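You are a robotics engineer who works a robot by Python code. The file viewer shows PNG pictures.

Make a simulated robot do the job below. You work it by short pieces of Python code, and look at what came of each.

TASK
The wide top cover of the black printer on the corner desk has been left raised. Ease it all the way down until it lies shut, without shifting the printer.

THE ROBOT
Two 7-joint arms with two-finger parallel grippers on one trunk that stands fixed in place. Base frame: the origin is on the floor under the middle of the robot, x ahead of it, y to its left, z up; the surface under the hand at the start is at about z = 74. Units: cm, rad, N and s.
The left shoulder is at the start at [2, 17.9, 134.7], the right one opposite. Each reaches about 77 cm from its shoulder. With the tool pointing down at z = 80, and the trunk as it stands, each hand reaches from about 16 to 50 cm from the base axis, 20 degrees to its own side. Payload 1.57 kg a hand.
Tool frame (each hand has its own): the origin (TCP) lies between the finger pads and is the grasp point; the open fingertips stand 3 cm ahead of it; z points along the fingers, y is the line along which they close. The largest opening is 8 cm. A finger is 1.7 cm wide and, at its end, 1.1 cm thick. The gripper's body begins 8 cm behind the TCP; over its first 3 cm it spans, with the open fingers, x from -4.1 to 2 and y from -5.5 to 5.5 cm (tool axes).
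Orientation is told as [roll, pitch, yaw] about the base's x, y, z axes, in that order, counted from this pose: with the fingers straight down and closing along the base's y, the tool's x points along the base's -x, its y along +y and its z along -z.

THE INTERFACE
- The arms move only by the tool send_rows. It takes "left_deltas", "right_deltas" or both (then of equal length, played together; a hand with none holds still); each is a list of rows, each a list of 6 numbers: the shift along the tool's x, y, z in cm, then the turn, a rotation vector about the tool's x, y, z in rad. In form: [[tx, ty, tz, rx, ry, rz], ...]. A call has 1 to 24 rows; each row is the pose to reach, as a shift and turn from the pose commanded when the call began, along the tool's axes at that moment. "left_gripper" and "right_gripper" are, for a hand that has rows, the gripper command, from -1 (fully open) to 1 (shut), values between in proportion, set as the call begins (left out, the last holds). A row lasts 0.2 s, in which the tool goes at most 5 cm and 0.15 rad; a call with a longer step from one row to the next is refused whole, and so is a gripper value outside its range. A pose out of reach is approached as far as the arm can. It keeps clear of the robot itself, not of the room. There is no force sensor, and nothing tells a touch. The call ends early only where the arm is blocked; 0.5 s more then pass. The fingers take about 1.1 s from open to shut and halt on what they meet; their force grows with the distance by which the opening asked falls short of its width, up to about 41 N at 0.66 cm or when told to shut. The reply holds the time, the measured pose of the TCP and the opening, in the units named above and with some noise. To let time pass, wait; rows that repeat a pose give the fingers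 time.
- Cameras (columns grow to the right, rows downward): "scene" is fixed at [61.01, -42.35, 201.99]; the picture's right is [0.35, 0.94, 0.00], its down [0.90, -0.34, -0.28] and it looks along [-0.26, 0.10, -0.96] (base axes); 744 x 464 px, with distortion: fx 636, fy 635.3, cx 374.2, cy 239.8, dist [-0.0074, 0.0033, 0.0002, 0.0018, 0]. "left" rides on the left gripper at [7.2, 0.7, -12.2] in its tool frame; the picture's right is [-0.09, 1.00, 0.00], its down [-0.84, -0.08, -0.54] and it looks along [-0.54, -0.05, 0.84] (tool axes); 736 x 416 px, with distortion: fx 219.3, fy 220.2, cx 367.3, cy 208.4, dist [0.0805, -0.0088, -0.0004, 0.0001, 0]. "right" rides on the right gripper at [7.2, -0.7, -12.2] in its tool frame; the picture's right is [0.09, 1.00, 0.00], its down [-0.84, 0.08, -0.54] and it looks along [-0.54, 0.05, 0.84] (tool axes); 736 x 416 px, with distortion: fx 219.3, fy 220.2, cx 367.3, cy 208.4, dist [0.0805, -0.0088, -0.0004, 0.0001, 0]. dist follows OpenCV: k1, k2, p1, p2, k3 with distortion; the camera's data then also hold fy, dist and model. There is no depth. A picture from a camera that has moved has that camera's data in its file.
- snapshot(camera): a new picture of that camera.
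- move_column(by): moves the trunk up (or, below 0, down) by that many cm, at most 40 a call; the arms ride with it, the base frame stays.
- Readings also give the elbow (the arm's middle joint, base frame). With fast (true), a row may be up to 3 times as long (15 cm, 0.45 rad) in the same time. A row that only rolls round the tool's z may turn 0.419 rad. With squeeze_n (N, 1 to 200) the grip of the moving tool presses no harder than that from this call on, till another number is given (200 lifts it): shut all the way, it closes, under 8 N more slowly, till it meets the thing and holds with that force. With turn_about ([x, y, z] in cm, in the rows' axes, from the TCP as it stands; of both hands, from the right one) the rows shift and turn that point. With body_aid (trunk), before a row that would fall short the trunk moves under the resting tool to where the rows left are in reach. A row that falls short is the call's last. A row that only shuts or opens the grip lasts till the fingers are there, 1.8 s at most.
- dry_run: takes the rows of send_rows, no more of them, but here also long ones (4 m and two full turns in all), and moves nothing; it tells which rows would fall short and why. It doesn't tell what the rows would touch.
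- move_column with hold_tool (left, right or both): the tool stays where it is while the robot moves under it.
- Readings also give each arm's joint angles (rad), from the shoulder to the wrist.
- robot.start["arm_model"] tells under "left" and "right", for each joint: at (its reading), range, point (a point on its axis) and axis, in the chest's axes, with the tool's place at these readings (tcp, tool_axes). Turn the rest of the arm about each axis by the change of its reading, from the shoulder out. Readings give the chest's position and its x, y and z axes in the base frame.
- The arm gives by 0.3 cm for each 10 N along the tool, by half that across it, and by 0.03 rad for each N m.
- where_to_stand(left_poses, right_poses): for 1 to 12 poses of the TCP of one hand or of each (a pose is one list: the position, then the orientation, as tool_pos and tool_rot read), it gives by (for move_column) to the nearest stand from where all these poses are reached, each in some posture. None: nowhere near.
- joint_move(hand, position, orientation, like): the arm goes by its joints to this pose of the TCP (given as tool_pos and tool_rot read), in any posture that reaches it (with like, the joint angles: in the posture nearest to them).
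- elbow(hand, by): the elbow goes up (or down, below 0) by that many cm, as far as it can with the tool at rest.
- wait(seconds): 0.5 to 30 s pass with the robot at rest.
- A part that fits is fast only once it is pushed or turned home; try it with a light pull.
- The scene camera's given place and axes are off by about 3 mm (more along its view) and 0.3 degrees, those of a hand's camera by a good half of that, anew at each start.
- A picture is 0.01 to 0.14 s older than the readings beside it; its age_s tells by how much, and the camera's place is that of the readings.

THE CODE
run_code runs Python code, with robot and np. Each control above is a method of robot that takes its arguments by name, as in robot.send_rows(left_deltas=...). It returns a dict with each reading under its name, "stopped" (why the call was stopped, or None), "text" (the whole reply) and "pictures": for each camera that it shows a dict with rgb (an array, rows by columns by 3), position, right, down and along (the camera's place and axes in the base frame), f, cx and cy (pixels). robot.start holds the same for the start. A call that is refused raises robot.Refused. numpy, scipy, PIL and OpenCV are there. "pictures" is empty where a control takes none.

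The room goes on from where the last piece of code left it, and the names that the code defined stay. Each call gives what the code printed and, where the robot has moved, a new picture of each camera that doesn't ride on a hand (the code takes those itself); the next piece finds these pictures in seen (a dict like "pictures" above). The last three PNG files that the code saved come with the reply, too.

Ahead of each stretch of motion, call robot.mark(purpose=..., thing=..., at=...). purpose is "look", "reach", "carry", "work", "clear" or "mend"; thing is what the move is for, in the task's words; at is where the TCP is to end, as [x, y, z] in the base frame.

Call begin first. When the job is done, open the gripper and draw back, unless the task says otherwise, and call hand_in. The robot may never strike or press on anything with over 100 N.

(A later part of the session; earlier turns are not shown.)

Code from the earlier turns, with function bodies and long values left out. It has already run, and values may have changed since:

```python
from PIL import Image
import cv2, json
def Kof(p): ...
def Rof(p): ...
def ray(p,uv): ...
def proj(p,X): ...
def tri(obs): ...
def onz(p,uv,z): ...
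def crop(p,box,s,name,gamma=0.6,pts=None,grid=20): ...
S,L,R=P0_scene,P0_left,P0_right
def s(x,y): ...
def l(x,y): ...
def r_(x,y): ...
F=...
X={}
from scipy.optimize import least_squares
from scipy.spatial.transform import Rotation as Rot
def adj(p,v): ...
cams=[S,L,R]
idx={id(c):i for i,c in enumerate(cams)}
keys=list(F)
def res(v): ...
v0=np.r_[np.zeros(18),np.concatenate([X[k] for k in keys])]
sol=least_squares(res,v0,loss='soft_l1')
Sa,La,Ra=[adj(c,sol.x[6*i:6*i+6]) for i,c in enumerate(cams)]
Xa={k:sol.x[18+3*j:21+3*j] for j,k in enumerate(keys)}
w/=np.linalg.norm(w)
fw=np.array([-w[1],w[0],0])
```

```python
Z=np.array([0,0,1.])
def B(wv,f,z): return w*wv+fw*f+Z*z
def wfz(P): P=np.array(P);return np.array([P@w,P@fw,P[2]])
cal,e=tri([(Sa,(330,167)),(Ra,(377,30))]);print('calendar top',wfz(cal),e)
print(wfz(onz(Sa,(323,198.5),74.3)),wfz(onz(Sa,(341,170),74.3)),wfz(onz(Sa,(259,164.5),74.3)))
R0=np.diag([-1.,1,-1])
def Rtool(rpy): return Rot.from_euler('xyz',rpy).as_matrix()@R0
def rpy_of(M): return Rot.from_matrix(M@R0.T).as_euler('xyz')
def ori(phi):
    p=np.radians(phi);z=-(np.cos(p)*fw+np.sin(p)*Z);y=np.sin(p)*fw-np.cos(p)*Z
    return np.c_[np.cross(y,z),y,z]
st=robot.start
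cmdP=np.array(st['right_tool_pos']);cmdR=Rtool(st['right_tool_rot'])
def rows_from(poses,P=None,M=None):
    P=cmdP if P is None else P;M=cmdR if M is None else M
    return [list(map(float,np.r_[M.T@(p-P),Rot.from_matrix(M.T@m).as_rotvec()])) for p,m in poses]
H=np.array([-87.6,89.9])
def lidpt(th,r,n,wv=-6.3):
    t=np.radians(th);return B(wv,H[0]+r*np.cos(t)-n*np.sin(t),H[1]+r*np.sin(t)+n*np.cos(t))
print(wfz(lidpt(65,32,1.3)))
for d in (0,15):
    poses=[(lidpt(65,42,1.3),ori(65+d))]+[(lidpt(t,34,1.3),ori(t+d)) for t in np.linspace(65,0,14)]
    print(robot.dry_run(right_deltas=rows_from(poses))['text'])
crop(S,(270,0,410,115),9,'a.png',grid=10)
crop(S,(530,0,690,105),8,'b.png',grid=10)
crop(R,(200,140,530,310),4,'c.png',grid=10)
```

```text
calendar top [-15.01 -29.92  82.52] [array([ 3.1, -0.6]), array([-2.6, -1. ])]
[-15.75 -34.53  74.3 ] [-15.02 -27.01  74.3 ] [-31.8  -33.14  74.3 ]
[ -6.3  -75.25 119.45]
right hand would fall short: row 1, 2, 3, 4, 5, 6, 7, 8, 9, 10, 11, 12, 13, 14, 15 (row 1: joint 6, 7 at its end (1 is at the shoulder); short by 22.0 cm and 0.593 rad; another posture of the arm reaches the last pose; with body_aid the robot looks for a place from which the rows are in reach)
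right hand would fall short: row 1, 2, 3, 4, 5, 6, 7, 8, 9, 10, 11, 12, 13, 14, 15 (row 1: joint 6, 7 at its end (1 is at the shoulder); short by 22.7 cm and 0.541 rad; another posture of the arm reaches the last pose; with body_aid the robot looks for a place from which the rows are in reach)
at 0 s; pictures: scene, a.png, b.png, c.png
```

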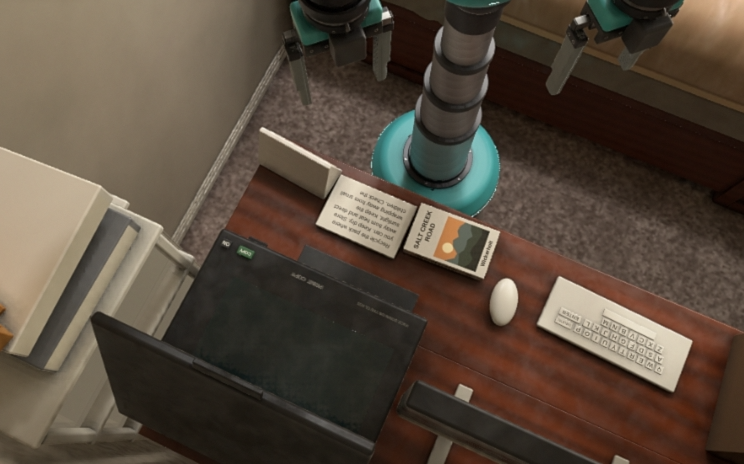

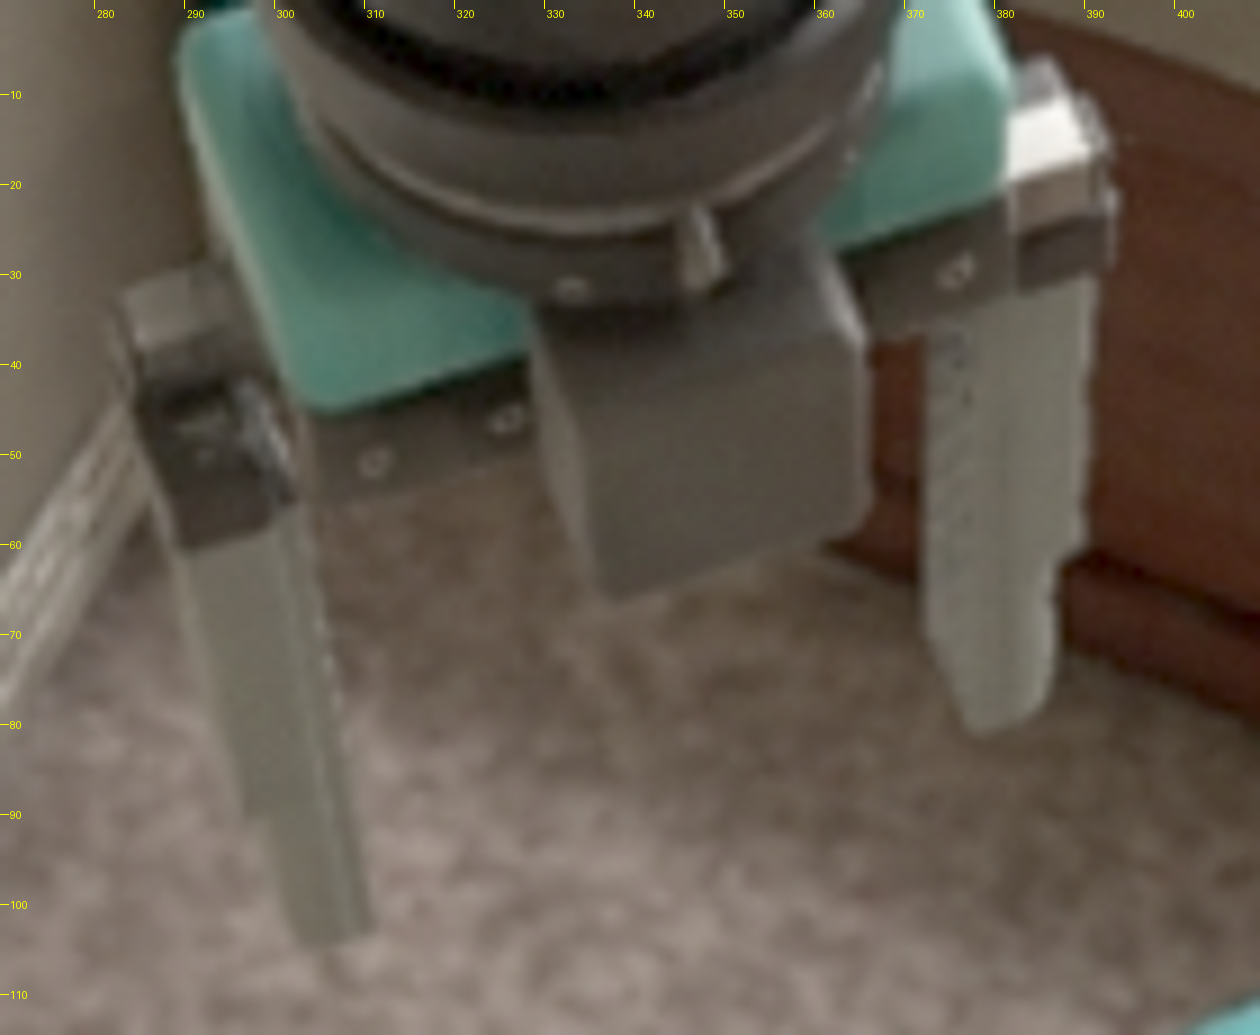

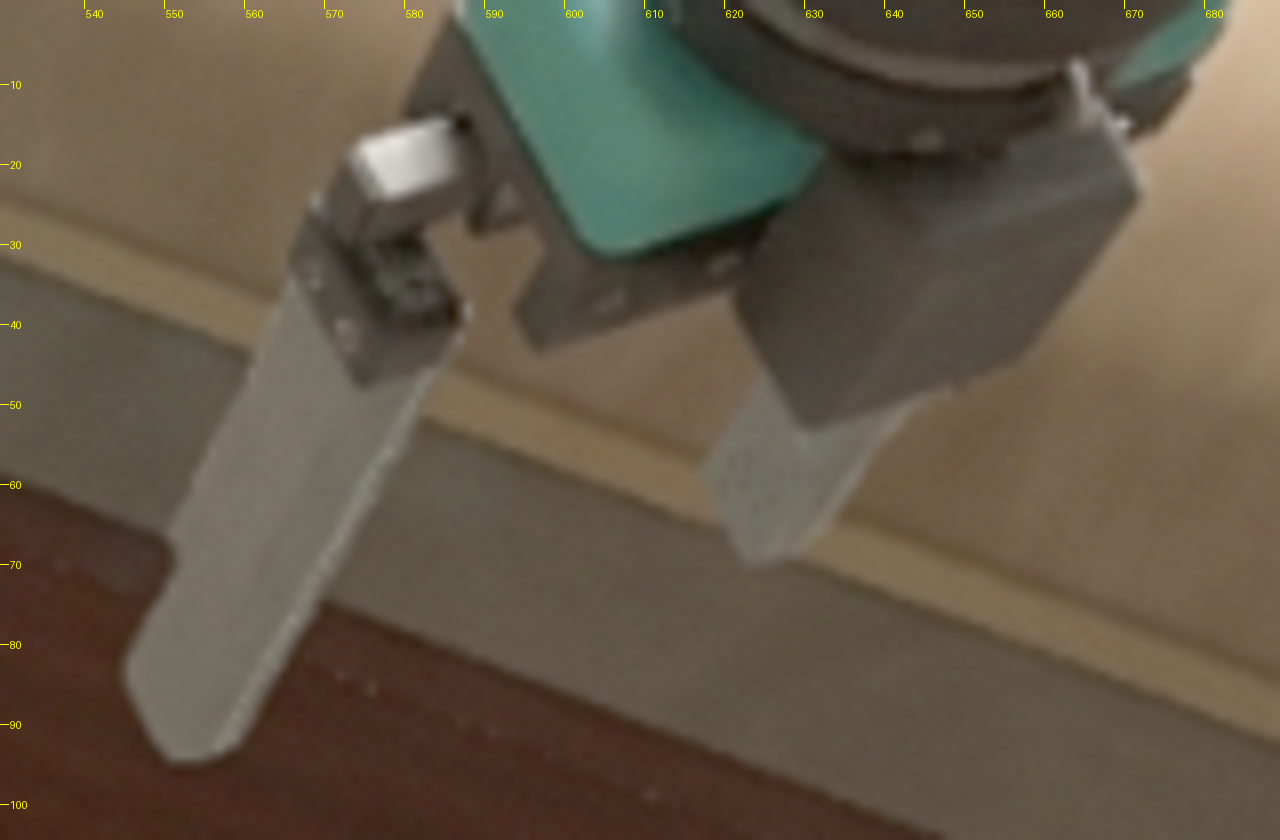

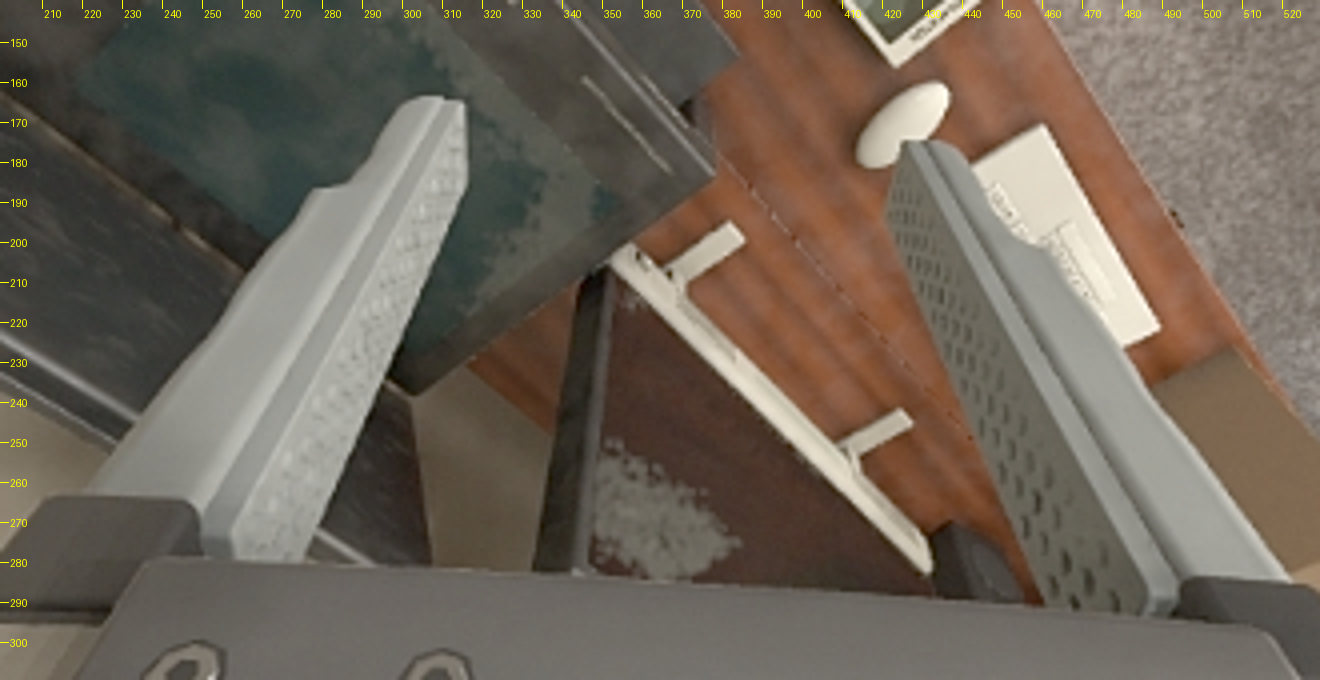

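```python
AM=robot.start['arm_model']['right']
q0=np.array(AM['at']);rng=np.array(AM['range']);pts=np.array(AM['point']);axs=np.array(AM['axis']);axs/=np.linalg.norm(axs,axis=1)[:,None]
chest=np.array(st['chest position'])
def fk(q,ch=None):
    ch=chest if ch is None else ch
    M=np.eye(3);t=np.zeros(3);js=[]
    for i in range(7):
        js.append(M@pts[i]+t+ch)
        Q=Rot.from_rotvec(axs[i]*(q[i]-q0[i])).as_matrix()
        t=t+M@(pts[i]-Q@pts[i]);M=M@Q
    return M@np.array(AM['tcp'])+t+ch,M@np.array(AM['tool_axes']).T,np.array(js)
def ik(P,M,qs,ch=None,reg=0.02):
    def f(q):
        p,m,_=fk(q,ch);return np.r_[(p-P),20*Rot.from_matrix(m@M.T).as_rotvec(),reg*(q-qs)]
    s=least_squares(f,np.clip(qs,rng[:,0]+.031,rng[:,1]-.031),bounds=(rng[:,0]+.03,rng[:,1]-.03))
    return s.x,np.linalg.norm(s.fun[:6])
print(fk(q0)[0],fk(q0)[2])
FL=np.diag([-1.,-1,1])
from scipy.spatial.transform import Slerp
for flip in (0,1):
  for d in (0,15):
    o=lambda p:ori(p)@FL if flip else ori(p)
    print('flip',flip,'d',d)
    q=q0.copy();P1=lidpt(65,40,1.3);sl=Slerp([0,1],Rot.from_matrix([cmdR,o(65+d)]))
    for a in np.linspace(0,1,13)[1:]:
        q,e=ik(cmdP+(P1-cmdP)*a,sl(a).as_matrix(),q)
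        if round(a*12)%3==0:print(' appr',q,round(e,2),fk(q)[2][3])
    for t in np.linspace(65,0,14):
        q,e=ik(lidpt(t,34,1.3),o(t+d),q)
        if t%15==5 or t==0:print('  ',t,q,round(e,2),fk(q)[2][3])
```

```text
[ 24.07 -32.06 139.28] [[  1.97 -11.35 134.74]
 [  1.97 -17.95 134.74]
 [  1.15 -25.62 138.85]
 [  1.61 -42.96 149.92]
 [  9.19 -40.93 154.43]
 [ 24.07 -32.06 160.28]
 [ 24.07 -32.06 154.78]]
flip 0 d 0
 appr [ 0.04  2.03  0.38  1.81 -1.12  1.81 -2.96] 0.0 [  4.08 -43.53 148.78]
 appr [-0.72  1.82  1.2   1.81 -1.57  1.95 -2.97] 4.4 [  9.17 -45.51 141.41]
 appr [-0.16  2.39 -0.13  1.9  -1.57  0.9  -2.97] 8.12 [  8.14 -38.08 155.06]
 appr [-0.42  2.54 -0.4   1.7  -1.81  0.28 -2.97] 8.22 [ 13.91 -35.45 154.92]
   65.0 [-0.64  2.54 -0.41  1.56 -1.77  0.14 -2.97] 7.3 [ 17.95 -35.47 151.88]
   50.0 [-0.53  2.47 -0.34  1.79 -2.    0.37 -2.84] 0.0 [ 15.49 -36.89 152.48]
   35.0 [-0.61  1.94 -0.09  2.13 -2.83  1.11 -2.5 ] 0.13 [ 10.2  -45.17 141.64]
   20.0 [-1.12  2.49 -0.09  2.16 -2.83  1.34 -1.73] 4.63 [ 23.97 -35.74 142.2 ]
   5.0 [-1.12  2.39 -0.04  2.15 -2.83  1.28 -1.82] 14.25 [ 22.2  -38.03 141.35]
   0.0 [-1.12  2.35 -0.04  2.14 -2.83  1.25 -1.85] 17.52 [ 21.62 -38.68 141.06]
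flip 0 d 15
 appr [-0.04  1.99  0.48  1.76 -1.1   1.87 -2.97] 0.0 [  4.98 -44.05 147.61]
 appr [-0.81  1.83  1.3   1.73 -1.49  1.98 -2.97] 5.28 [  9.71 -45.44 141.08]
 appr [-0.27  2.08  0.28  1.79 -1.57  1.35 -2.97] 11.0 [  8.64 -42.98 148.35]
 appr [-0.42  2.54 -0.41  1.74 -1.76  0.26 -2.97] 12.94 [ 13.88 -35.48 154.91]
   65.0 [-0.63  2.54 -0.44  1.59 -1.75  0.09 -2.97] 12.06 [ 17.76 -35.52 152.  ]
   50.0 [-0.57  2.54 -0.4   1.78 -1.77  0.23 -2.97] 3.99 [ 16.68 -35.45 153.  ]
   35.0 [-0.53  2.21 -0.23  2.03 -2.44  0.71 -2.56] 0.0 [ 12.86 -41.73 147.86]
   20.0 [-1.12  2.51 -0.11  2.12 -2.83  1.16 -1.73] 1.58 [ 24.15 -35.47 142.3 ]
   5.0 [-1.12  2.31 -0.01  2.11 -2.83  1.14 -1.93] 10.54 [ 20.8  -39.55 140.67]
   0.0 [-1.12  2.27 -0.01  2.1  -2.83  1.11 -1.97] 13.82 [ 20.06 -40.27 140.31]
flip 1 d 0
 appr [ 0.2   2.01  0.23  1.81 -1.06  1.73 -2.24] 0.0 [  2.13 -44.09 147.88]
 appr [ 0.09  2.    0.14  1.68 -1.2   1.49 -1.83] 0.0 [  3.67 -44.23 147.49]
 appr [-0.19  2.07  0.16  1.48 -1.25  1.24 -1.37] 0.0 [  7.47 -43.24 148.38]
 appr [-0.61  2.22  0.24  1.12 -1.15  1.06 -0.93] 0.0 [ 14.63 -40.75 148.  ]
   65.0 [-0.84  2.22  0.31  0.98 -1.09  0.95 -0.99] 0.0 [ 17.42 -40.64 144.87]
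   50.0 [-0.41  2.09 -0.09  1.79 -2.02  0.74 -0.02] 0.0 [ 10.26 -43.3  146.77]
   35.0 [-0.61  1.94 -0.09  2.13 -2.83  1.11  0.64] 0.13 [ 10.19 -45.17 141.63]
   20.0 [-1.12  2.49 -0.09  2.16 -2.83  1.34  1.41] 4.63 [ 23.97 -35.74 142.2 ]
   5.0 [-1.12  2.39 -0.04  2.15 -2.83  1.28  1.32] 14.25 [ 22.2  -38.03 141.34]
   0.0 [-1.12  2.35 -0.04  2.14 -2.83  1.25  1.29] 17.52 [ 21.62 -38.68 141.06]
flip 1 d 15
 appr [ 0.11  2.07  0.25  1.76 -1.    1.74 -2.26] 0.0 [  3.14 -43.12 149.61]
 appr [-0.11  2.13  0.19  1.52 -1.04  1.55 -1.91] 0.0 [  6.43 -42.36 150.24]
 appr [-0.44  2.22  0.21  1.18 -0.96  1.39 -1.56] 0.0 [ 12.24 -40.74 149.95]
 appr [-1.02  2.39  0.35  0.44 -0.72  1.45 -1.33] 0.0 [ 22.03 -37.21 143.83]
   65.0 [-1.12  2.44 -0.    0.46 -0.31  1.26 -1.41] 1.1 [ 23.16 -36.85 141.8 ]
   50.0 [-0.62  2.54 -0.36  1.54 -0.68  0.43 -0.93] 0.0 [ 17.63 -35.36 152.28]
   35.0 [-0.5   2.12 -0.19  2.03 -2.41  0.77  0.47] 0.0 [ 11.44 -43.07 146.38]
   20.0 [-1.12  2.51 -0.11  2.12 -2.83  1.16  1.41] 1.58 [ 24.15 -35.47 142.3 ]
   5.0 [-1.12  2.31 -0.01  2.11 -2.83  1.14  1.21] 10.54 [ 20.8  -39.55 140.66]
   0.0 [-1.12  2.27 -0.01  2.1  -2.83  1.11  1.17] 13.82 [ 20.06 -40.27 140.31]
at 0 s; pictures: none, as the robot has not moved
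```

```python
def tcp_for(th,phi,r=31.0,n=1.3,wv=-6.3):
    # fingertip centre at lid coords (r,n)
    return lidpt(th,r,n,wv)-3*ori(phi)[:,2]
for dz in (0,8,15):
  for (p0,p1) in ((65,0),(65,15),(55,20),(50,25),(60,30)):
    o=lambda p:ori(p)@FL
    poses=[(tcp_for(65,p0,37)+Z*dz,o(p0))]+[(tcp_for(t,p)+Z*dz,o(p)) for t,p in zip(np.linspace(65,0,14),np.linspace(p0,p1,14))]
    print(dz,p0,p1,robot.dry_run(right_deltas=rows_from(poses))['text'])
```

```text
0 65 0 right hand would fall short: row 9, 10, 11, 12, 13, 14, 15 (row 9: joint 5 at its end (1 is at the shoulder); short by 2.6 cm and 0.07 rad; another posture of the arm reaches the last pose; with body_aid the robot looks for a place from which the rows are in reach)
0 65 15 right hand would fall short: row 10, 11, 12, 13, 14, 15 (row 10: joint 5 at its end (1 is at the shoulder); short by 2.4 cm and 0.052 rad; another posture of the arm reaches the last pose; with body_aid the robot looks for a place from which the rows are in reach)
0 55 20 right hand would fall short: row 9, 10, 11, 12, 13, 14, 15 (row 9: joint 5 at its end (1 is at the shoulder); short by 0.4 cm and 0.0 rad; another posture of the arm reaches the last pose; with body_aid the robot looks for a place from which the rows are in reach)
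0 50 25 right hand would fall short: row 10, 11, 12, 13, 14, 15 (row 10: joint 5 at its end (1 is at the shoulder); short by 2.9 cm and 0.035 rad; another posture of the arm reaches the last pose; with body_aid the robot looks for a place from which the rows are in reach)
0 60 30 right hand would fall short: row 11, 12, 13, 14, 15 (row 11: joint 5 at its end (1 is at the shoulder); short by 1.8 cm and 0.035 rad; another posture of the arm reaches the last pose; with body_aid the robot looks for a place from which the rows are in reach)
8 65 0 right hand would fall short: row 10, 11, 12, 13, 14, 15 (row 10: joint 5 at its end (1 is at the shoulder); short by 2.5 cm and 0.07 rad; another posture of the arm reaches the last pose; with body_aid the robot looks for a place from which the rows are in reach)
8 65 15 right hand would fall short: row 11, 12, 13, 14, 15 (row 11: joint 5 at its end (1 is at the shoulder); short by 1.7 cm and 0.035 rad; another posture of the arm reaches the last pose; with body_aid the robot looks for a place from which the rows are in reach)
8 55 20 right hand would fall short: row 11, 12, 13, 14, 15 (row 11: joint 5 at its end (1 is at the shoulder); short by 1.8 cm and 0.035 rad; another posture of the arm reaches the last pose; with body_aid the robot looks for a place from which the rows are in reach)
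8 50 25 right hand would fall short: row 11, 12, 13, 14, 15 (row 11: joint 5 at its end (1 is at the shoulder); short by 0.9 cm and 0.017 rad; another posture of the arm reaches the last pose; with body_aid the robot looks for a place from which the rows are in reach)
8 60 30 right hand would fall short: row 13, 14, 15 (row 13: joint 5 at its end (1 is at the shoulder); short by 3.0 cm and 0.052 rad; another posture of the arm reaches the last pose; with body_aid the robot looks for a place from which the rows are in reach)
15 65 0 right hand would fall short: row 11, 12, 13, 14, 15 (row 11: joint 5 at its end (1 is at the shoulder); short by 2.4 cm and 0.07 rad; another posture of the arm reaches the last pose; with body_aid the robot looks for a place from which the rows are in reach)
15 65 15 right hand would fall short: row 12, 13, 14, 15 (row 12: joint 5 at its end (1 is at the shoulder); short by 1.4 cm and 0.035 rad; another posture of the arm reaches the last pose; with body_aid the robot looks for a place from which the rows are in reach)
15 55 20 right hand would fall short: row 12, 13, 14, 15 (row 12: joint 5 at its end (1 is at the shoulder); short by 0.9 cm and 0.017 rad; another posture of the arm reaches the last pose; with body_aid the robot looks for a place from which the rows are in reach)
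15 50 25 right hand would fall short: row 13, 14, 15 (row 13: joint 5 at its end (1 is at the shoulder); short by 2.4 cm and 0.035 rad; another posture of the arm reaches the last pose; with body_aid the robot looks for a place from which the rows are in reach)
15 60 30 right hand would fall short: row 14, 15 (row 14: joint 5 at its end (1 is at the shoulder); short by 1.0 cm and 0.035 rad; another posture of the arm reaches the last pose; with body_aid the robot looks for a place from which the rows are in reach)
at 0 s; pictures: scene
```

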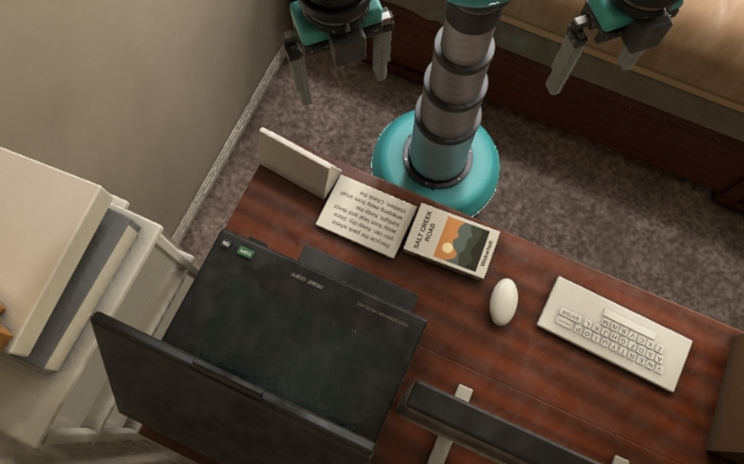

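```python
import time
def rod(a,t):
    K=np.array([[0,-a[2],a[1]],[a[2],0,-a[0]],[-a[1],a[0],0]]);return np.eye(3)+np.sin(t)*K+(1-np.cos(t))*K@K
def fkJ(q,ch=None):
    ch=chest if ch is None else ch
    M=np.eye(3);t=np.zeros(3);js=[];ax=[]
    for i in range(7):
        js.append(M@pts[i]+t+ch);ax.append(M@axs[i])
        Q=rod(axs[i],q[i]-q0[i]);t=t+M@(pts[i]-Q@pts[i]);M=M@Q
    p=M@TCP0+t+ch;js=np.array(js);ax=np.array(ax)
    return p,M@TA0,js,np.r_[np.cross(ax,p-js).T,20*ax.T]
TCP0=np.array(AM['tcp']);TA0=Rot.from_matrix(np.array(AM['tool_axes']).T).as_matrix()
def ik2(P,M,q,ch=None,it=30,center=0.0):
    q=q.copy()
    for _ in range(it):
        p,m,js,J=fkJ(q,ch);e=np.r_[P-p,20*Rot.from_matrix(M@m.T).as_rotvec()]
        if np.linalg.norm(e)<0.01:break
        dq=J.T@np.linalg.solve(J@J.T+0.5*np.eye(6),e);dq*=min(1,0.4/np.abs(dq).max())
        q=np.clip(q+dq,rng[:,0]+.03,rng[:,1]-.03)
    return q,np.linalg.norm(e)
rs=np.random.RandomState(0);out=[]
t0=time.time()
for dz in (0,-8):
  ch=chest+[0,0,dz]
  for flip in (0,1):
    o=lambda p:ori(p)@FL if flip else ori(p)
    sols=[]
    for k in range(120):
        q,e=ik2(tcp_for(65,65,36),o(65),rs.uniform(rng[:,0],rng[:,1]),ch)
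        if e<0.05 and all(np.abs(q-s_).max()>0.25 for s_ in sols):sols.append(q)
    for qs in sols:
        q=qs;mar=9;ok=True;trav=0
        for t,p in zip(np.linspace(65,0,14),np.linspace(65,12,14)):
            qn,e=ik2(tcp_for(t,p),o(p),q,ch);trav+=np.abs(qn-q).max();q=qn
            if e>0.05:ok=False;break
            mar=min(mar,(q-rng[:,0]).min(),(rng[:,1]-q).min())
        if ok:
            out.append((dz,flip,qs,q));print(dz,flip,qs,'->',q,'mar %.2f trav %.1f from start %.1f/%.1f'%(mar,trav,np.abs(qs-q0).max(),np.linalg.norm(qs-q0)),fkJ(qs,ch)[2][3].round(),fkJ(q,ch)[2][3].round())
print(time.time()-t0)
```

```text
0 0 [ 1.16  0.93 -0.25  1.1   0.55 -1.83 -1.17] -> [-0.36  0.38 -0.07  1.59 -1.27 -0.83  0.31] mar 0.31 trav 3.0 from start 3.7/4.6 [ 20. -41. 130.] [ -5. -29. 108.]
0 0 [ 1.17  0.6   0.32  1.1  -0.13 -1.91 -1.54] -> [-0.08 -0.35  0.83  1.59 -0.61  0.09 -1.15] mar 0.05 trav 2.9 from start 3.8/4.5 [ 25. -35. 128.] [  2. -10. 107.]
0 0 [ 1.23  0.48  0.5   1.1  -0.38 -1.87 -1.68] -> [-0.1  -0.33  0.79  1.59 -0.17  0.08 -1.56] mar 0.06 trav 2.9 from start 3.8/4.4 [ 27. -33. 129.] [  1. -10. 106.]
0 0 [ 1.75  1.19 -1.45  1.1   1.23 -1.51 -0.91] -> [ 0.75  0.94 -2.05  1.59 -0.38 -1.67  1.07] mar 0.34 trav 2.6 from start 3.4/5.1 [ 15. -44. 137.] [ 14. -40. 120.]
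0 0 [ 2.37  1.07 -2.52  1.11  1.71 -1.2  -0.88] -> [ 1.    0.81 -2.46  1.59 -0.15 -1.73  1.28] mar 0.03 trav 2.9 from start 3.1/5.8 [ 14. -43. 144.] [ 19. -38. 121.]
0 0 [ 1.25  1.05 -0.55  1.11  0.78 -1.75 -1.06] -> [-0.03  0.89 -0.9   1.59 -0.84 -1.37  0.65] mar 0.36 trav 2.9 from start 3.6/4.7 [ 18. -42. 132.] [  3. -39. 115.]
0 0 [ 1.92  1.19 -1.72  1.1   1.33 -1.45 -0.89] -> [ 0.89  0.88 -2.27  1.59 -0.27 -1.7   1.17] mar 0.28 trav 2.6 from start 3.3/5.3 [ 15. -44. 139.] [ 16. -39. 121.]
0 0 [ 1.13  0.79  0.    1.1   0.27 -1.89 -1.32] -> [-0.23 -0.17  0.54  1.59 -1.82 -0.23  0.28] mar 0.22 trav 3.3 from start 3.8/4.5 [ 22. -39. 129.] [ -2. -15. 106.]
0 0 [ 2.12  1.16 -2.04  1.1   1.46 -1.36 -0.88] -> [ 1.    0.81 -2.46  1.59 -0.15 -1.73  1.28] mar 0.03 trav 2.8 from start 3.3/5.5 [ 14. -44. 141.] [ 19. -38. 121.]
0 0 [ 1.38  1.12 -0.83  1.1   0.95 -1.67 -1.  ] -> [ 0.28  0.98 -1.37  1.59 -0.66 -1.52  0.81] mar 0.36 trav 2.7 from start 3.6/4.8 [ 17. -43. 134.] [  8. -41. 117.]
0 1 [ 1.99  0.15  1.83  1.1  -1.9  -1.09  1.12] -> [ 0.95 -0.32  2.37  1.59  1.06 -1.13 -0.76] mar 0.03 trav 3.4 from start 3.7/5.8 [ 28. -25. 146.] [ 24. -11. 117.]
-8 0 [ 1.72  1.02 -1.    0.91  0.92 -1.78 -1.1 ] -> [ 0.56  1.19 -1.63  1.94 -0.52 -1.67  0.76] mar 0.20 trav 2.8 from start 3.7/5.0 [ 19. -42. 131.] [  9. -44. 115.]
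-8 0 [ 1.52  0.89 -0.45  0.91  0.51 -1.9  -1.25] -> [-0.45  0.63 -0.13  1.94 -0.94 -1.08  0.12] mar 0.18 trav 3.3 from start 3.8/4.8 [ 21. -40. 128.] [ -6. -35. 104.]
-8 0 [ 2.01  1.07 -1.58  0.91  1.26 -1.63 -1.03] -> [ 1.07  1.11 -2.26  1.94 -0.34 -1.76  0.97] mar 0.20 trav 2.7 from start 3.5/5.4 [ 17. -42. 134.] [ 14. -43. 118.]
-8 0 [-0.7   2.19  0.64  0.91  1.81 -1.36 -1.01] -> [-0.42  0.74 -0.24  1.94 -0.9  -1.18  0.2 ] mar 0.20 trav 3.2 from start 3.3/4.7 [ 16. -41. 139.] [ -4. -37. 106.]
-8 0 [ 1.88  1.06 -1.32  0.91  1.12 -1.7  -1.05] -> [ 0.87  1.16 -2.01  1.94 -0.42 -1.73  0.88] mar 0.20 trav 2.7 from start 3.6/5.2 [ 18. -42. 132.] [ 12. -44. 117.]
-8 0 [ 2.25  1.04 -2.04  0.91  1.51 -1.51 -1.  ] -> [ 1.24  1.02 -2.51  1.94 -0.23 -1.8   1.11] mar 0.03 trav 2.9 from start 3.4/5.7 [ 16. -42. 136.] [ 17. -42. 119.]
-8 0 [ 1.61  0.97 -0.72  0.91  0.73 -1.84 -1.16] -> [ 0.2   1.17 -1.19  1.94 -0.61 -1.59  0.63] mar 0.20 trav 2.9 from start 3.7/4.9 [ 20. -41. 129.] [  6. -44. 113.]
-8 0 [ 2.42  0.96 -2.46  0.91  1.77 -1.37 -1.01] -> [ 1.24  1.02 -2.51  1.94 -0.23 -1.8   1.11] mar 0.03 trav 2.9 from start 3.3/6.0 [ 16. -41. 139.] [ 17. -42. 119.]
-8 1 [ 1.47  0.79 -0.19  0.91  0.25 -1.94  1.78] -> [-0.41  0.11  0.26  1.94 -1.01 -0.61  2.85] mar 0.08 trav 2.9 from start 4.4/6.3 [ 23. -38. 127.] [ -7. -22.  99.]
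-8 1 [ 1.52  0.9  -0.47  0.91  0.52 -1.9   1.9 ] -> [-0.44  0.24  0.16  1.94 -1.02 -0.73  2.97] mar 0.03 trav 3.4 from start 4.5/6.4 [ 21. -40. 128.] [ -8. -25. 100.]
14.411180257797241
at 0 s; pictures: none, as the robot has not moved
```

```python
print('right wall',wfz(onz(Sa,(180,243),0)),wfz(onz(Sa,(285,55),0)))
print('desk back',wfz(onz(Sa,(138,432),74.3)),wfz(onz(Sa,(198,462),74.3)), 'desk front',wfz(onz(Sa,(500,231),74.3)))
for nm,o in {'box corner':[(Sa,(101,186)),(Ra,(53,2))],'box back':[(Sa,(7,350)),(Ra,(5,150))],'shelf corner':[(Sa,(162,227)),(Ra,(192,55))],'monitor':[(Sa,(416,381)),(Ra,(341,283))]}.items():
    P,e=tri(o);print(nm,wfz(P),e)
def trace(qb,n=11):
    for a in np.linspace(0,1,n):
        q=q0+(qb-q0)*a;p,m,js,_=fkJ(q)
        print('  %.1f'%a,'tcp',wfz(p).round(),'wrist',wfz(js[5]).round(),'elbow',wfz(js[3]).round(),'z',wfz(m[:,2]),'dev %.0f'%np.linalg.norm(np.cross(p-cmdP,(fkJ(qb)[0]-cmdP)/np.linalg.norm(fkJ(qb)[0]-cmdP))))
Ppre=tcp_for(62,60,39)
for seed in ([1.25,1.05,-.55,1.11,.78,-1.75,-1.06],[1.13,.79,0,1.1,.27,-1.89,-1.32],[-.7,2.19,.3,1.0,2.0,-1.0,-1.0],[0,1.6,.6,1.1,1.2,-1.5,-1.0]):
    qb,e=ik2(Ppre,ori(60),np.array(seed,float));print(qb,e);trace(qb)
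```

```text
right wall [-68.9 -45.7   0. ] [-68.85  32.21   0.  ]
desk back [-27.73 -92.34  74.3 ] [-14.57 -92.4   74.3 ] desk front [ 21.32 -25.84  74.3 ]
box corner [-36.39 -58.61 116.56] [array([-0.7, -0.6]), array([1.9, 1.3])]
box back [-35.96 -84.09 116.08] [array([-0.8, -0.4]), array([1.5, 0.5])]
shelf corner [-31.28 -58.4  102.65] [array([0.3, 0.1]), array([-0.4, -0.3])]
monitor [ 15.79 -65.56 119.17] [array([ 0., -0.]), array([-0.,  0.])]
[ 1.1   1.17 -0.48  1.43  0.86 -1.79 -0.89] 0.00013870142672830558
  0.0 tcp [ -6. -40. 139.] wrist [ -6. -40. 160.] elbow [-29. -31. 150.] z [ 0. -0. -1.] dev 0
  0.1 tcp [  1. -40. 142.] wrist [ -9. -42. 160.] elbow [-31. -32. 147.] z [ 0.49  0.11 -0.86] dev 8
  0.2 tcp [  6. -42. 148.] wrist [-12. -45. 159.] elbow [-32. -33. 145.] z [ 0.85  0.14 -0.5 ] dev 15
  0.3 tcp [  7. -46. 156.] wrist [-14. -47. 157.] elbow [-32. -33. 142.] z [ 1.    0.05 -0.04] dev 22
  0.4 tcp [  4. -53. 163.] wrist [-15. -49. 155.] elbow [-32. -34. 140.] z [ 0.92 -0.17  0.36] dev 28
  0.5 tcp [ -1. -61. 165.] wrist [-15. -51. 153.] elbow [-31. -36. 138.] z [ 0.69 -0.47  0.56] dev 32
  0.6 tcp [ -6. -69. 162.] wrist [-15. -53. 151.] elbow [-30. -37. 135.] z [ 0.41 -0.76  0.51] dev 32
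  0.7 tcp [-10. -75. 154.] wrist [-14. -55. 149.] elbow [-28. -38. 134.] z [ 0.19 -0.95  0.23] dev 27
  0.8 tcp [-10. -77. 144.] wrist [-12. -56. 148.] elbow [-26. -39. 132.] z [ 0.08 -0.98 -0.18] dev 19
  0.9 tcp [ -9. -75. 134.] wrist [ -9. -58. 146.] elbow [-24. -40. 132.] z [ 0.03 -0.82 -0.58] dev 9
  1.0 tcp [ -6. -69. 128.] wrist [ -6. -58. 146.] elbow [-21. -41. 131.] z [ 0.   -0.5  -0.87] dev 0
[ 0.97  0.85  0.04  1.43  0.38 -1.98 -1.19] 0.46895464897392275
  0.0 tcp [ -6. -40. 139.] wrist [ -6. -40. 160.] elbow [-29. -31. 150.] z [ 0. -0. -1.] dev 0
  0.1 tcp [  2. -40. 142.] wrist [ -9. -42. 160.] elbow [-31. -32. 147.] z [ 0.53  0.07 -0.85] dev 8
  0.2 tcp [  7. -42. 150.] wrist [-12. -44. 159.] elbow [-31. -33. 143.] z [ 0.9   0.08 -0.44] dev 17
  0.3 tcp [  7. -46. 159.] wrist [-14. -46. 158.] elbow [-31. -35. 140.] z [1.   0.   0.08] dev 24
  0.4 tcp [  2. -53. 166.] wrist [-16. -49. 156.] elbow [-31. -36. 137.] z [ 0.84 -0.19  0.52] dev 31
  0.5 tcp [ -6. -60. 169.] wrist [-17. -51. 154.] elbow [-29. -37. 134.] z [ 0.51 -0.45  0.73] dev 35
  0.6 tcp [-13. -68. 165.] wrist [-16. -53. 151.] elbow [-27. -38. 132.] z [ 0.16 -0.73  0.66] dev 35
  0.7 tcp [-17. -74. 157.] wrist [-15. -55. 149.] elbow [-25. -39. 129.] z [-0.07 -0.94  0.34] dev 31
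  0.8 tcp [-16. -77. 145.] wrist [-13. -56. 148.] elbow [-22. -40. 128.] z [-0.15 -0.98 -0.11] dev 22
  0.9 tcp [-12. -75. 135.] wrist [-10. -58. 146.] elbow [-18. -41. 127.] z [-0.09 -0.83 -0.54] dev 11
  1.0 tcp [ -6. -69. 128.] wrist [ -6. -58. 146.] elbow [-15. -42. 126.] z [ 0.01 -0.51 -0.86] dev 0
[-0.36  2.18  0.1   1.43  1.79 -1.   -0.69] 0.0003756347744829662
  0.0 tcp [ -6. -40. 139.] wrist [ -6. -40. 160.] elbow [-29. -31. 150.] z [ 0. -0. -1.] dev 0
  0.1 tcp [  1. -37. 140.] wrist [ -5. -42. 159.] elbow [-29. -32. 150.] z [ 0.31  0.22 -0.92] dev 7
  0.2 tcp [  8. -37. 143.] wrist [ -5. -44. 158.] elbow [-28. -32. 150.] z [ 0.6   0.36 -0.71] dev 14
  0.3 tcp [ 13. -39. 148.] wrist [ -5. -46. 157.] elbow [-27. -33. 150.] z [ 0.84  0.35 -0.43] dev 20
  0.4 tcp [ 16. -45. 152.] wrist [ -5. -48. 155.] elbow [-27. -34. 150.] z [ 0.97  0.18 -0.15] dev 26
  0.5 tcp [ 16. -53. 154.] wrist [ -5. -50. 154.] elbow [-26. -34. 150.] z [ 0.99 -0.12  0.02] dev 29
  0.6 tcp [ 14. -62. 153.] wrist [ -5. -52. 152.] elbow [-25. -35. 150.] z [ 0.89 -0.45  0.04] dev 29
  0.7 tcp [ 10. -69. 149.] wrist [ -5. -54. 151.] elbow [-24. -35. 150.] z [ 0.7  -0.71 -0.09] dev 25
  0.8 tcp [  4. -73. 142.] wrist [ -5. -56. 149.] elbow [-24. -36. 150.] z [ 0.44 -0.83 -0.34] dev 18
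  0.9 tcp [ -2. -73. 134.] wrist [ -6. -57. 147.] elbow [-23. -36. 150.] z [ 0.2  -0.75 -0.63] dev 9
  1.0 tcp [ -6. -69. 128.] wrist [ -6. -58. 146.] elbow [-22. -37. 150.] z [ 0.   -0.5  -0.87] dev 0
[-0.42  2.05  0.31  1.43  1.62 -1.14 -0.67] 0.004919544728922749
  0.0 tcp [ -6. -40. 139.] wrist [ -6. -40. 160.] elbow [-29. -31. 150.] z [ 0. -0. -1.] dev 0
  0.1 tcp [  2. -38. 140.] wrist [ -5. -42. 159.] elbow [-29. -32. 150.] z [ 0.34  0.2  -0.92] dev 7
  0.2 tcp [  8. -37. 144.] wrist [ -5. -44. 158.] elbow [-28. -33. 150.] z [ 0.64  0.33 -0.7 ] dev 14
  0.3 tcp [ 13. -39. 149.] wrist [ -5. -46. 157.] elbow [-28. -33. 149.] z [ 0.86  0.32 -0.39] dev 21
  0.4 tcp [ 16. -45. 154.] wrist [ -5. -48. 156.] elbow [-27. -34. 149.] z [ 0.98  0.15 -0.1 ] dev 27
  0.5 tcp [ 16. -53. 156.] wrist [ -5. -50. 154.] elbow [-26. -35. 149.] z [ 0.98 -0.15  0.09] dev 30
  0.6 tcp [ 13. -62. 155.] wrist [ -5. -52. 153.] elbow [-26. -35. 149.] z [ 0.87 -0.48  0.12] dev 30
  0.7 tcp [  9. -69. 151.] wrist [ -5. -54. 151.] elbow [-25. -36. 148.] z [ 0.67 -0.74 -0.03] dev 26
  0.8 tcp [  4. -73. 143.] wrist [ -5. -55. 149.] elbow [-25. -37. 148.] z [ 0.43 -0.85 -0.3 ] dev 19
  0.9 tcp [ -2. -73. 135.] wrist [ -6. -57. 148.] elbow [-24. -37. 147.] z [ 0.19 -0.77 -0.61] dev 9
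  1.0 tcp [ -6. -69. 128.] wrist [ -6. -58. 146.] elbow [-24. -38. 147.] z [-0.   -0.5  -0.87] dev 0
at 0 s; pictures: none, as the robot has not moved
```

```python
def pathstats(qb,n=15):
    Ps=[];Zs=[]
    for a in np.linspace(0,1,n):
        p,m,js,_=fkJ(q0+(qb-q0)*a);Ps.append(p);Zs.append(m[:,2])
    Ps=np.array(Ps);d=Ps[-1]-Ps[0];tt=np.clip((Ps-Ps[0])@d/(d@d),0,1)
    dev=np.linalg.norm(Ps-Ps[0]-tt[:,None]*d,axis=1).max()
    return dev,np.linalg.norm(np.diff(Ps,axis=0),axis=1).sum(),Ps
Ppre=tcp_for(65,65,35)
res_=[]
for f_ in (-60,-66,-72):
  for z_ in (128,134,142,150):
    for ph in (0,15,30,45):
      for seed in ([1.3,1.15,-.9,1.4,.9,-1.3,-.9],[.6,1.45,-.3,1.4,.6,-1.2,-.9],[0,1.7,.2,1.4,1.0,-1.,-.9],[-.3,2.1,.1,1.4,1.2,-.8,-.7]):
        P=B(-6.3,f_,z_);qb,e=ik2(P,ori(ph),np.array(seed))
        if e>0.05 or qb[5]>-0.2:continue
        dev,ln,Ps=pathstats(qb)
        res_.append((dev,ln+np.linalg.norm(P-Ppre),f_,z_,ph,qb))
res_.sort(key=lambda r:r[0])
for r in res_[:30]:print('dev %.1f len %.1f'%r[:2],r[2:])
```

```text
dev 17.5 len 59.0 (-72, 128, 0, array([ 0.85,  1.51, -1.05,  1.87, -0.18, -1.14,  0.2 ]))
dev 18.3 len 66.1 (-72, 134, 0, array([ 0.97,  1.54, -0.98,  1.9 , -0.02, -1.13,  0.  ]))
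dev 18.3 len 61.1 (-66, 128, 0, array([ 0.84,  1.61, -1.11,  2.13, -0.18, -1.33,  0.25]))
dev 19.0 len 65.0 (-60, 128, 0, array([ 0.82,  1.68, -1.15,  2.37, -0.2 , -1.52,  0.28]))
dev 19.0 len 66.4 (-66, 134, 0, array([ 0.95,  1.65, -1.01,  2.16, -0.01, -1.31,  0.07]))
dev 19.4 len 77.3 (-72, 142, 0, array([ 1.17,  1.5 , -0.89,  1.86,  0.17, -1.16, -0.3 ]))
dev 19.6 len 69.3 (-60, 134, 0, array([ 0.95,  1.73, -1.03,  2.41, -0.01, -1.49,  0.12]))
dev 20.0 len 63.5 (-72, 128, 0, array([ 0.32,  1.46, -0.46,  1.87, -0.19, -1.13,  0.12]))
dev 20.0 len 88.9 (-72, 150, 0, array([ 1.4 ,  1.38, -0.83,  1.75,  0.3 , -1.23, -0.61]))
dev 20.0 len 64.2 (-66, 128, 0, array([ 0.38,  1.63, -0.67,  2.13, -0.18, -1.34,  0.28]))
dev 20.1 len 65.7 (-72, 128, 15, array([ 0.96,  1.52, -0.98,  1.86,  0.25, -1.12, -0.11]))
dev 20.1 len 67.2 (-66, 128, 15, array([ 0.94,  1.64, -1.01,  2.13,  0.24, -1.28,  0.01]))
dev 20.2 len 70.7 (-60, 128, 15, array([ 0.92,  1.72, -1.03,  2.38,  0.24, -1.44,  0.1 ]))
dev 20.4 len 77.3 (-66, 142, 0, array([ 1.15,  1.61, -0.89,  2.13,  0.21, -1.32, -0.22]))
dev 20.4 len 67.5 (-60, 128, 0, array([ 0.43,  1.71, -0.79,  2.37, -0.19, -1.53,  0.34]))
dev 20.7 len 68.1 (-60, 128, 0, array([ 0.35,  1.72, -0.72,  2.37, -0.18, -1.54,  0.36]))
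dev 20.9 len 69.7 (-66, 134, 0, array([ 0.42,  1.71, -0.53,  2.16,  0.  , -1.31,  0.17]))
dev 20.9 len 71.3 (-72, 134, 0, array([ 0.38,  1.5 , -0.35,  1.9 , -0.03, -1.13, -0.06]))
dev 21.0 len 65.9 (-66, 128, 0, array([ 0.13,  1.66, -0.44,  2.13, -0.17, -1.34,  0.32]))
dev 21.1 len 71.8 (-60, 134, 0, array([ 0.48,  1.81, -0.63,  2.41,  0.02, -1.49,  0.25]))
dev 21.2 len 71.8 (-60, 134, 0, array([ 0.47,  1.81, -0.62,  2.41,  0.02, -1.49,  0.25]))
dev 21.2 len 89.2 (-66, 150, 0, array([ 1.38,  1.47, -0.79,  2.01,  0.35, -1.41, -0.54]))
dev 21.3 len 70.3 (-66, 134, 0, array([ 0.29,  1.75, -0.43,  2.16,  0.01, -1.31,  0.21]))
dev 21.3 len 79.5 (-60, 142, 0, array([ 1.16,  1.69, -0.87,  2.37,  0.25, -1.5 , -0.17]))
dev 21.3 len 74.1 (-72, 134, 15, array([ 1.11,  1.51, -0.92,  1.85,  0.39, -1.19, -0.32]))
dev 21.5 len 72.6 (-60, 128, 15, array([ 0.42,  1.81, -0.59,  2.38,  0.26, -1.4 ,  0.24]))
dev 21.6 len 74.0 (-66, 134, 15, array([ 1.07,  1.62, -0.92,  2.12,  0.41, -1.33, -0.19]))
dev 21.7 len 77.1 (-60, 128, 0, array([-0.21,  0.83,  0.34,  2.37, -0.34, -1.28, -0.55]))
dev 21.7 len 72.7 (-60, 128, 15, array([ 0.36,  1.83, -0.56,  2.38,  0.26, -1.4 ,  0.27]))
dev 21.8 len 76.7 (-60, 134, 15, array([ 1.08,  1.71, -0.92,  2.36,  0.43, -1.48, -0.1 ]))
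at 0 s; pictures: none, as the robot has not moved
```

```python
P1=B(-6.3,-69,130.5);ph1=8
qb,e=ik2(P1,ori(ph1),np.array([1.25,1.45,-1.35,2.0,.1,-1.3,.1]));print(qb,e,pathstats(qb)[:2]);trace(qb)
q=qb
for a in np.linspace(0,1,6)[1:]:
    q,e=ik2(P1+(Ppre-P1)*a,ori(ph1+(65-ph1)*a),q);print(q,round(e,2),wfz(fkJ(q)[2][3]))
for t,p in zip(np.linspace(65,0,7),np.linspace(65,12,7)):
    q,e=ik2(tcp_for(t,p),ori(p),q);print(round(t),q,round(e,2),wfz(fkJ(q)[2][3]))
print(P1,rpy_of(ori(ph1)))
```

```text
[ 1.28  1.59 -1.33  2.02  0.11 -1.21 -0.  ] 0.002475096195819632 (np.float64(18.24123650526899), np.float64(56.17743632235372))
  0.0 tcp [ -6. -40. 139.] wrist [ -6. -40. 160.] elbow [-29. -31. 150.] z [ 0. -0. -1.] dev 0
  0.1 tcp [ -1. -40. 138.] wrist [ -8. -42. 158.] elbow [-31. -31. 148.] z [ 0.33  0.07 -0.94] dev 5
  0.2 tcp [  4. -41. 139.] wrist [ -9. -44. 156.] elbow [-32. -31. 147.] z [ 0.62  0.1  -0.77] dev 10
  0.3 tcp [  7. -44. 142.] wrist [-11. -45. 153.] elbow [-33. -32. 145.] z [ 0.84  0.06 -0.53] dev 13
  0.4 tcp [  9. -48. 144.] wrist [-11. -46. 150.] elbow [-33. -32. 143.] z [ 0.96 -0.06 -0.27] dev 16
  0.5 tcp [  9. -52. 146.] wrist [-12. -47. 147.] elbow [-33. -32. 141.] z [ 0.97 -0.24 -0.03] dev 18
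  0.6 tcp [  7. -58. 147.] wrist [-11. -48. 144.] elbow [-33. -33. 139.] z [ 0.88 -0.45  0.13] dev 18
  0.7 tcp [  5. -63. 145.] wrist [-10. -49. 141.] elbow [-33. -34. 138.] z [ 0.72 -0.67  0.18] dev 16
  0.8 tcp [  1. -67. 141.] wrist [ -9. -49. 138.] elbow [-32. -34. 137.] z [ 0.5  -0.85  0.13] dev 12
  0.9 tcp [ -2. -69. 136.] wrist [ -8. -49. 136.] elbow [-31. -35. 136.] z [ 0.26 -0.97  0.01] dev 6
  1.0 tcp [ -6. -69. 131.] wrist [ -6. -48. 133.] elbow [-30. -36. 135.] z [-0.   -0.99 -0.14] dev 0
[ 1.33  1.56 -1.27  1.94  0.4  -1.21 -0.2 ] 0.0 [-29.83 -36.73 134.83]
[ 1.38  1.5  -1.23  1.82  0.66 -1.25 -0.39] 0.0 [-28.56 -37.71 134.81]
[ 1.43  1.42 -1.19  1.64  0.87 -1.34 -0.58] 0.0 [-26.59 -39.02 134.82]
[ 1.49  1.31 -1.17  1.4   1.02 -1.44 -0.76] 0.0 [-23.81 -40.51 134.98]
[ 1.55  1.17 -1.17  1.08  1.11 -1.56 -0.95] 0.0 [-19.88 -42.01 135.58]
65 [ 1.48  1.13 -1.18  0.98  1.12 -1.44 -0.98] 0.0 [-18.88 -42.31 134.54]
54 [ 1.29  1.41 -1.21  1.58  1.04 -1.31 -0.58] 0.01 [-26.36 -39.14 133.68]
43 [ 1.14  1.55 -1.31  1.94  0.76 -1.19 -0.19] 0.0 [-29.69 -36.83 134.04]
32 [ 0.99  1.56 -1.45  2.13  0.34 -1.21  0.21] 0.0 [-30.11 -36.45 133.35]
22 [ 0.83  1.44 -1.6   2.13 -0.08 -1.35  0.54] 0.0 [-28.23 -37.51 130.21]
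11 [ 0.68  1.23 -1.71  1.94 -0.36 -1.52  0.76] 0.0 [-24.93 -38.01 124.88]
0 [ 0.55  0.98 -1.76  1.59 -0.51 -1.61  0.95] 0.0 [-20.89 -36.56 118.68]
[ 44.59 -53.03 130.5 ] [-1.43  0.    0.79]
at 0 s; pictures: none, as the robot has not moved
```

```python
robot.mark(purpose='reach',thing='top cover of the black printer',at=[float(v) for v in P1])
r=robot.joint_move(hand='right',position=[float(v) for v in P1],orientation=[float(v) for v in rpy_of(ori(ph1))],like=[float(v) for v in qb])
print(r['text'])
cmdP=P1.copy();cmdR=ori(ph1)
print(Rot.from_matrix(Rtool(r['right_tool_rot'])@cmdR.T).as_rotvec())
def snap(c,name=None,s=2,gamma=0.65):
    p=robot.snapshot(camera=c)['pictures'][c]
    if name: crop(p,(0,0,p['rgb'].shape[1],p['rgb'].shape[0]),s,name,gamma=gamma,grid=50)
    return p
R1=snap('right','a.png');L1=snap('left','b.png')
```

```text
time_s: 4.6
left_tool_pos: [33.54, -5.38, 140.7]
left_tool_rot: [0.001, 0.001, 0.0]
left_width: 8.01
left_joint angles: [2.08, 0.094, -1.274, 1.328, -1.117, 1.99, -1.733]
left_elbow: [26.99, 17.89, 149.61]
right_tool_pos: [44.58, -52.98, 130.52]
right_tool_rot: [-1.431, 0.0, 0.795]
right_width: 8.0
right_joint angles: [0.965, 1.597, -1.018, 2.026, 0.119, -1.206, 0.005]
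right_elbow: [4.0, -46.81, 134.77]
trunk travel left (down, up): [-40.0, 17.0]
chest position: [0.05, -0.08, 134.6]
chest axes: [[1.0, 0.0, 0.0001], [0.0, 1.0, 0.0], [-0.0001, 0.0, 1.0]]
[0. 0. 0.]
at 5 s; pictures: scene, a.png, b.png
```

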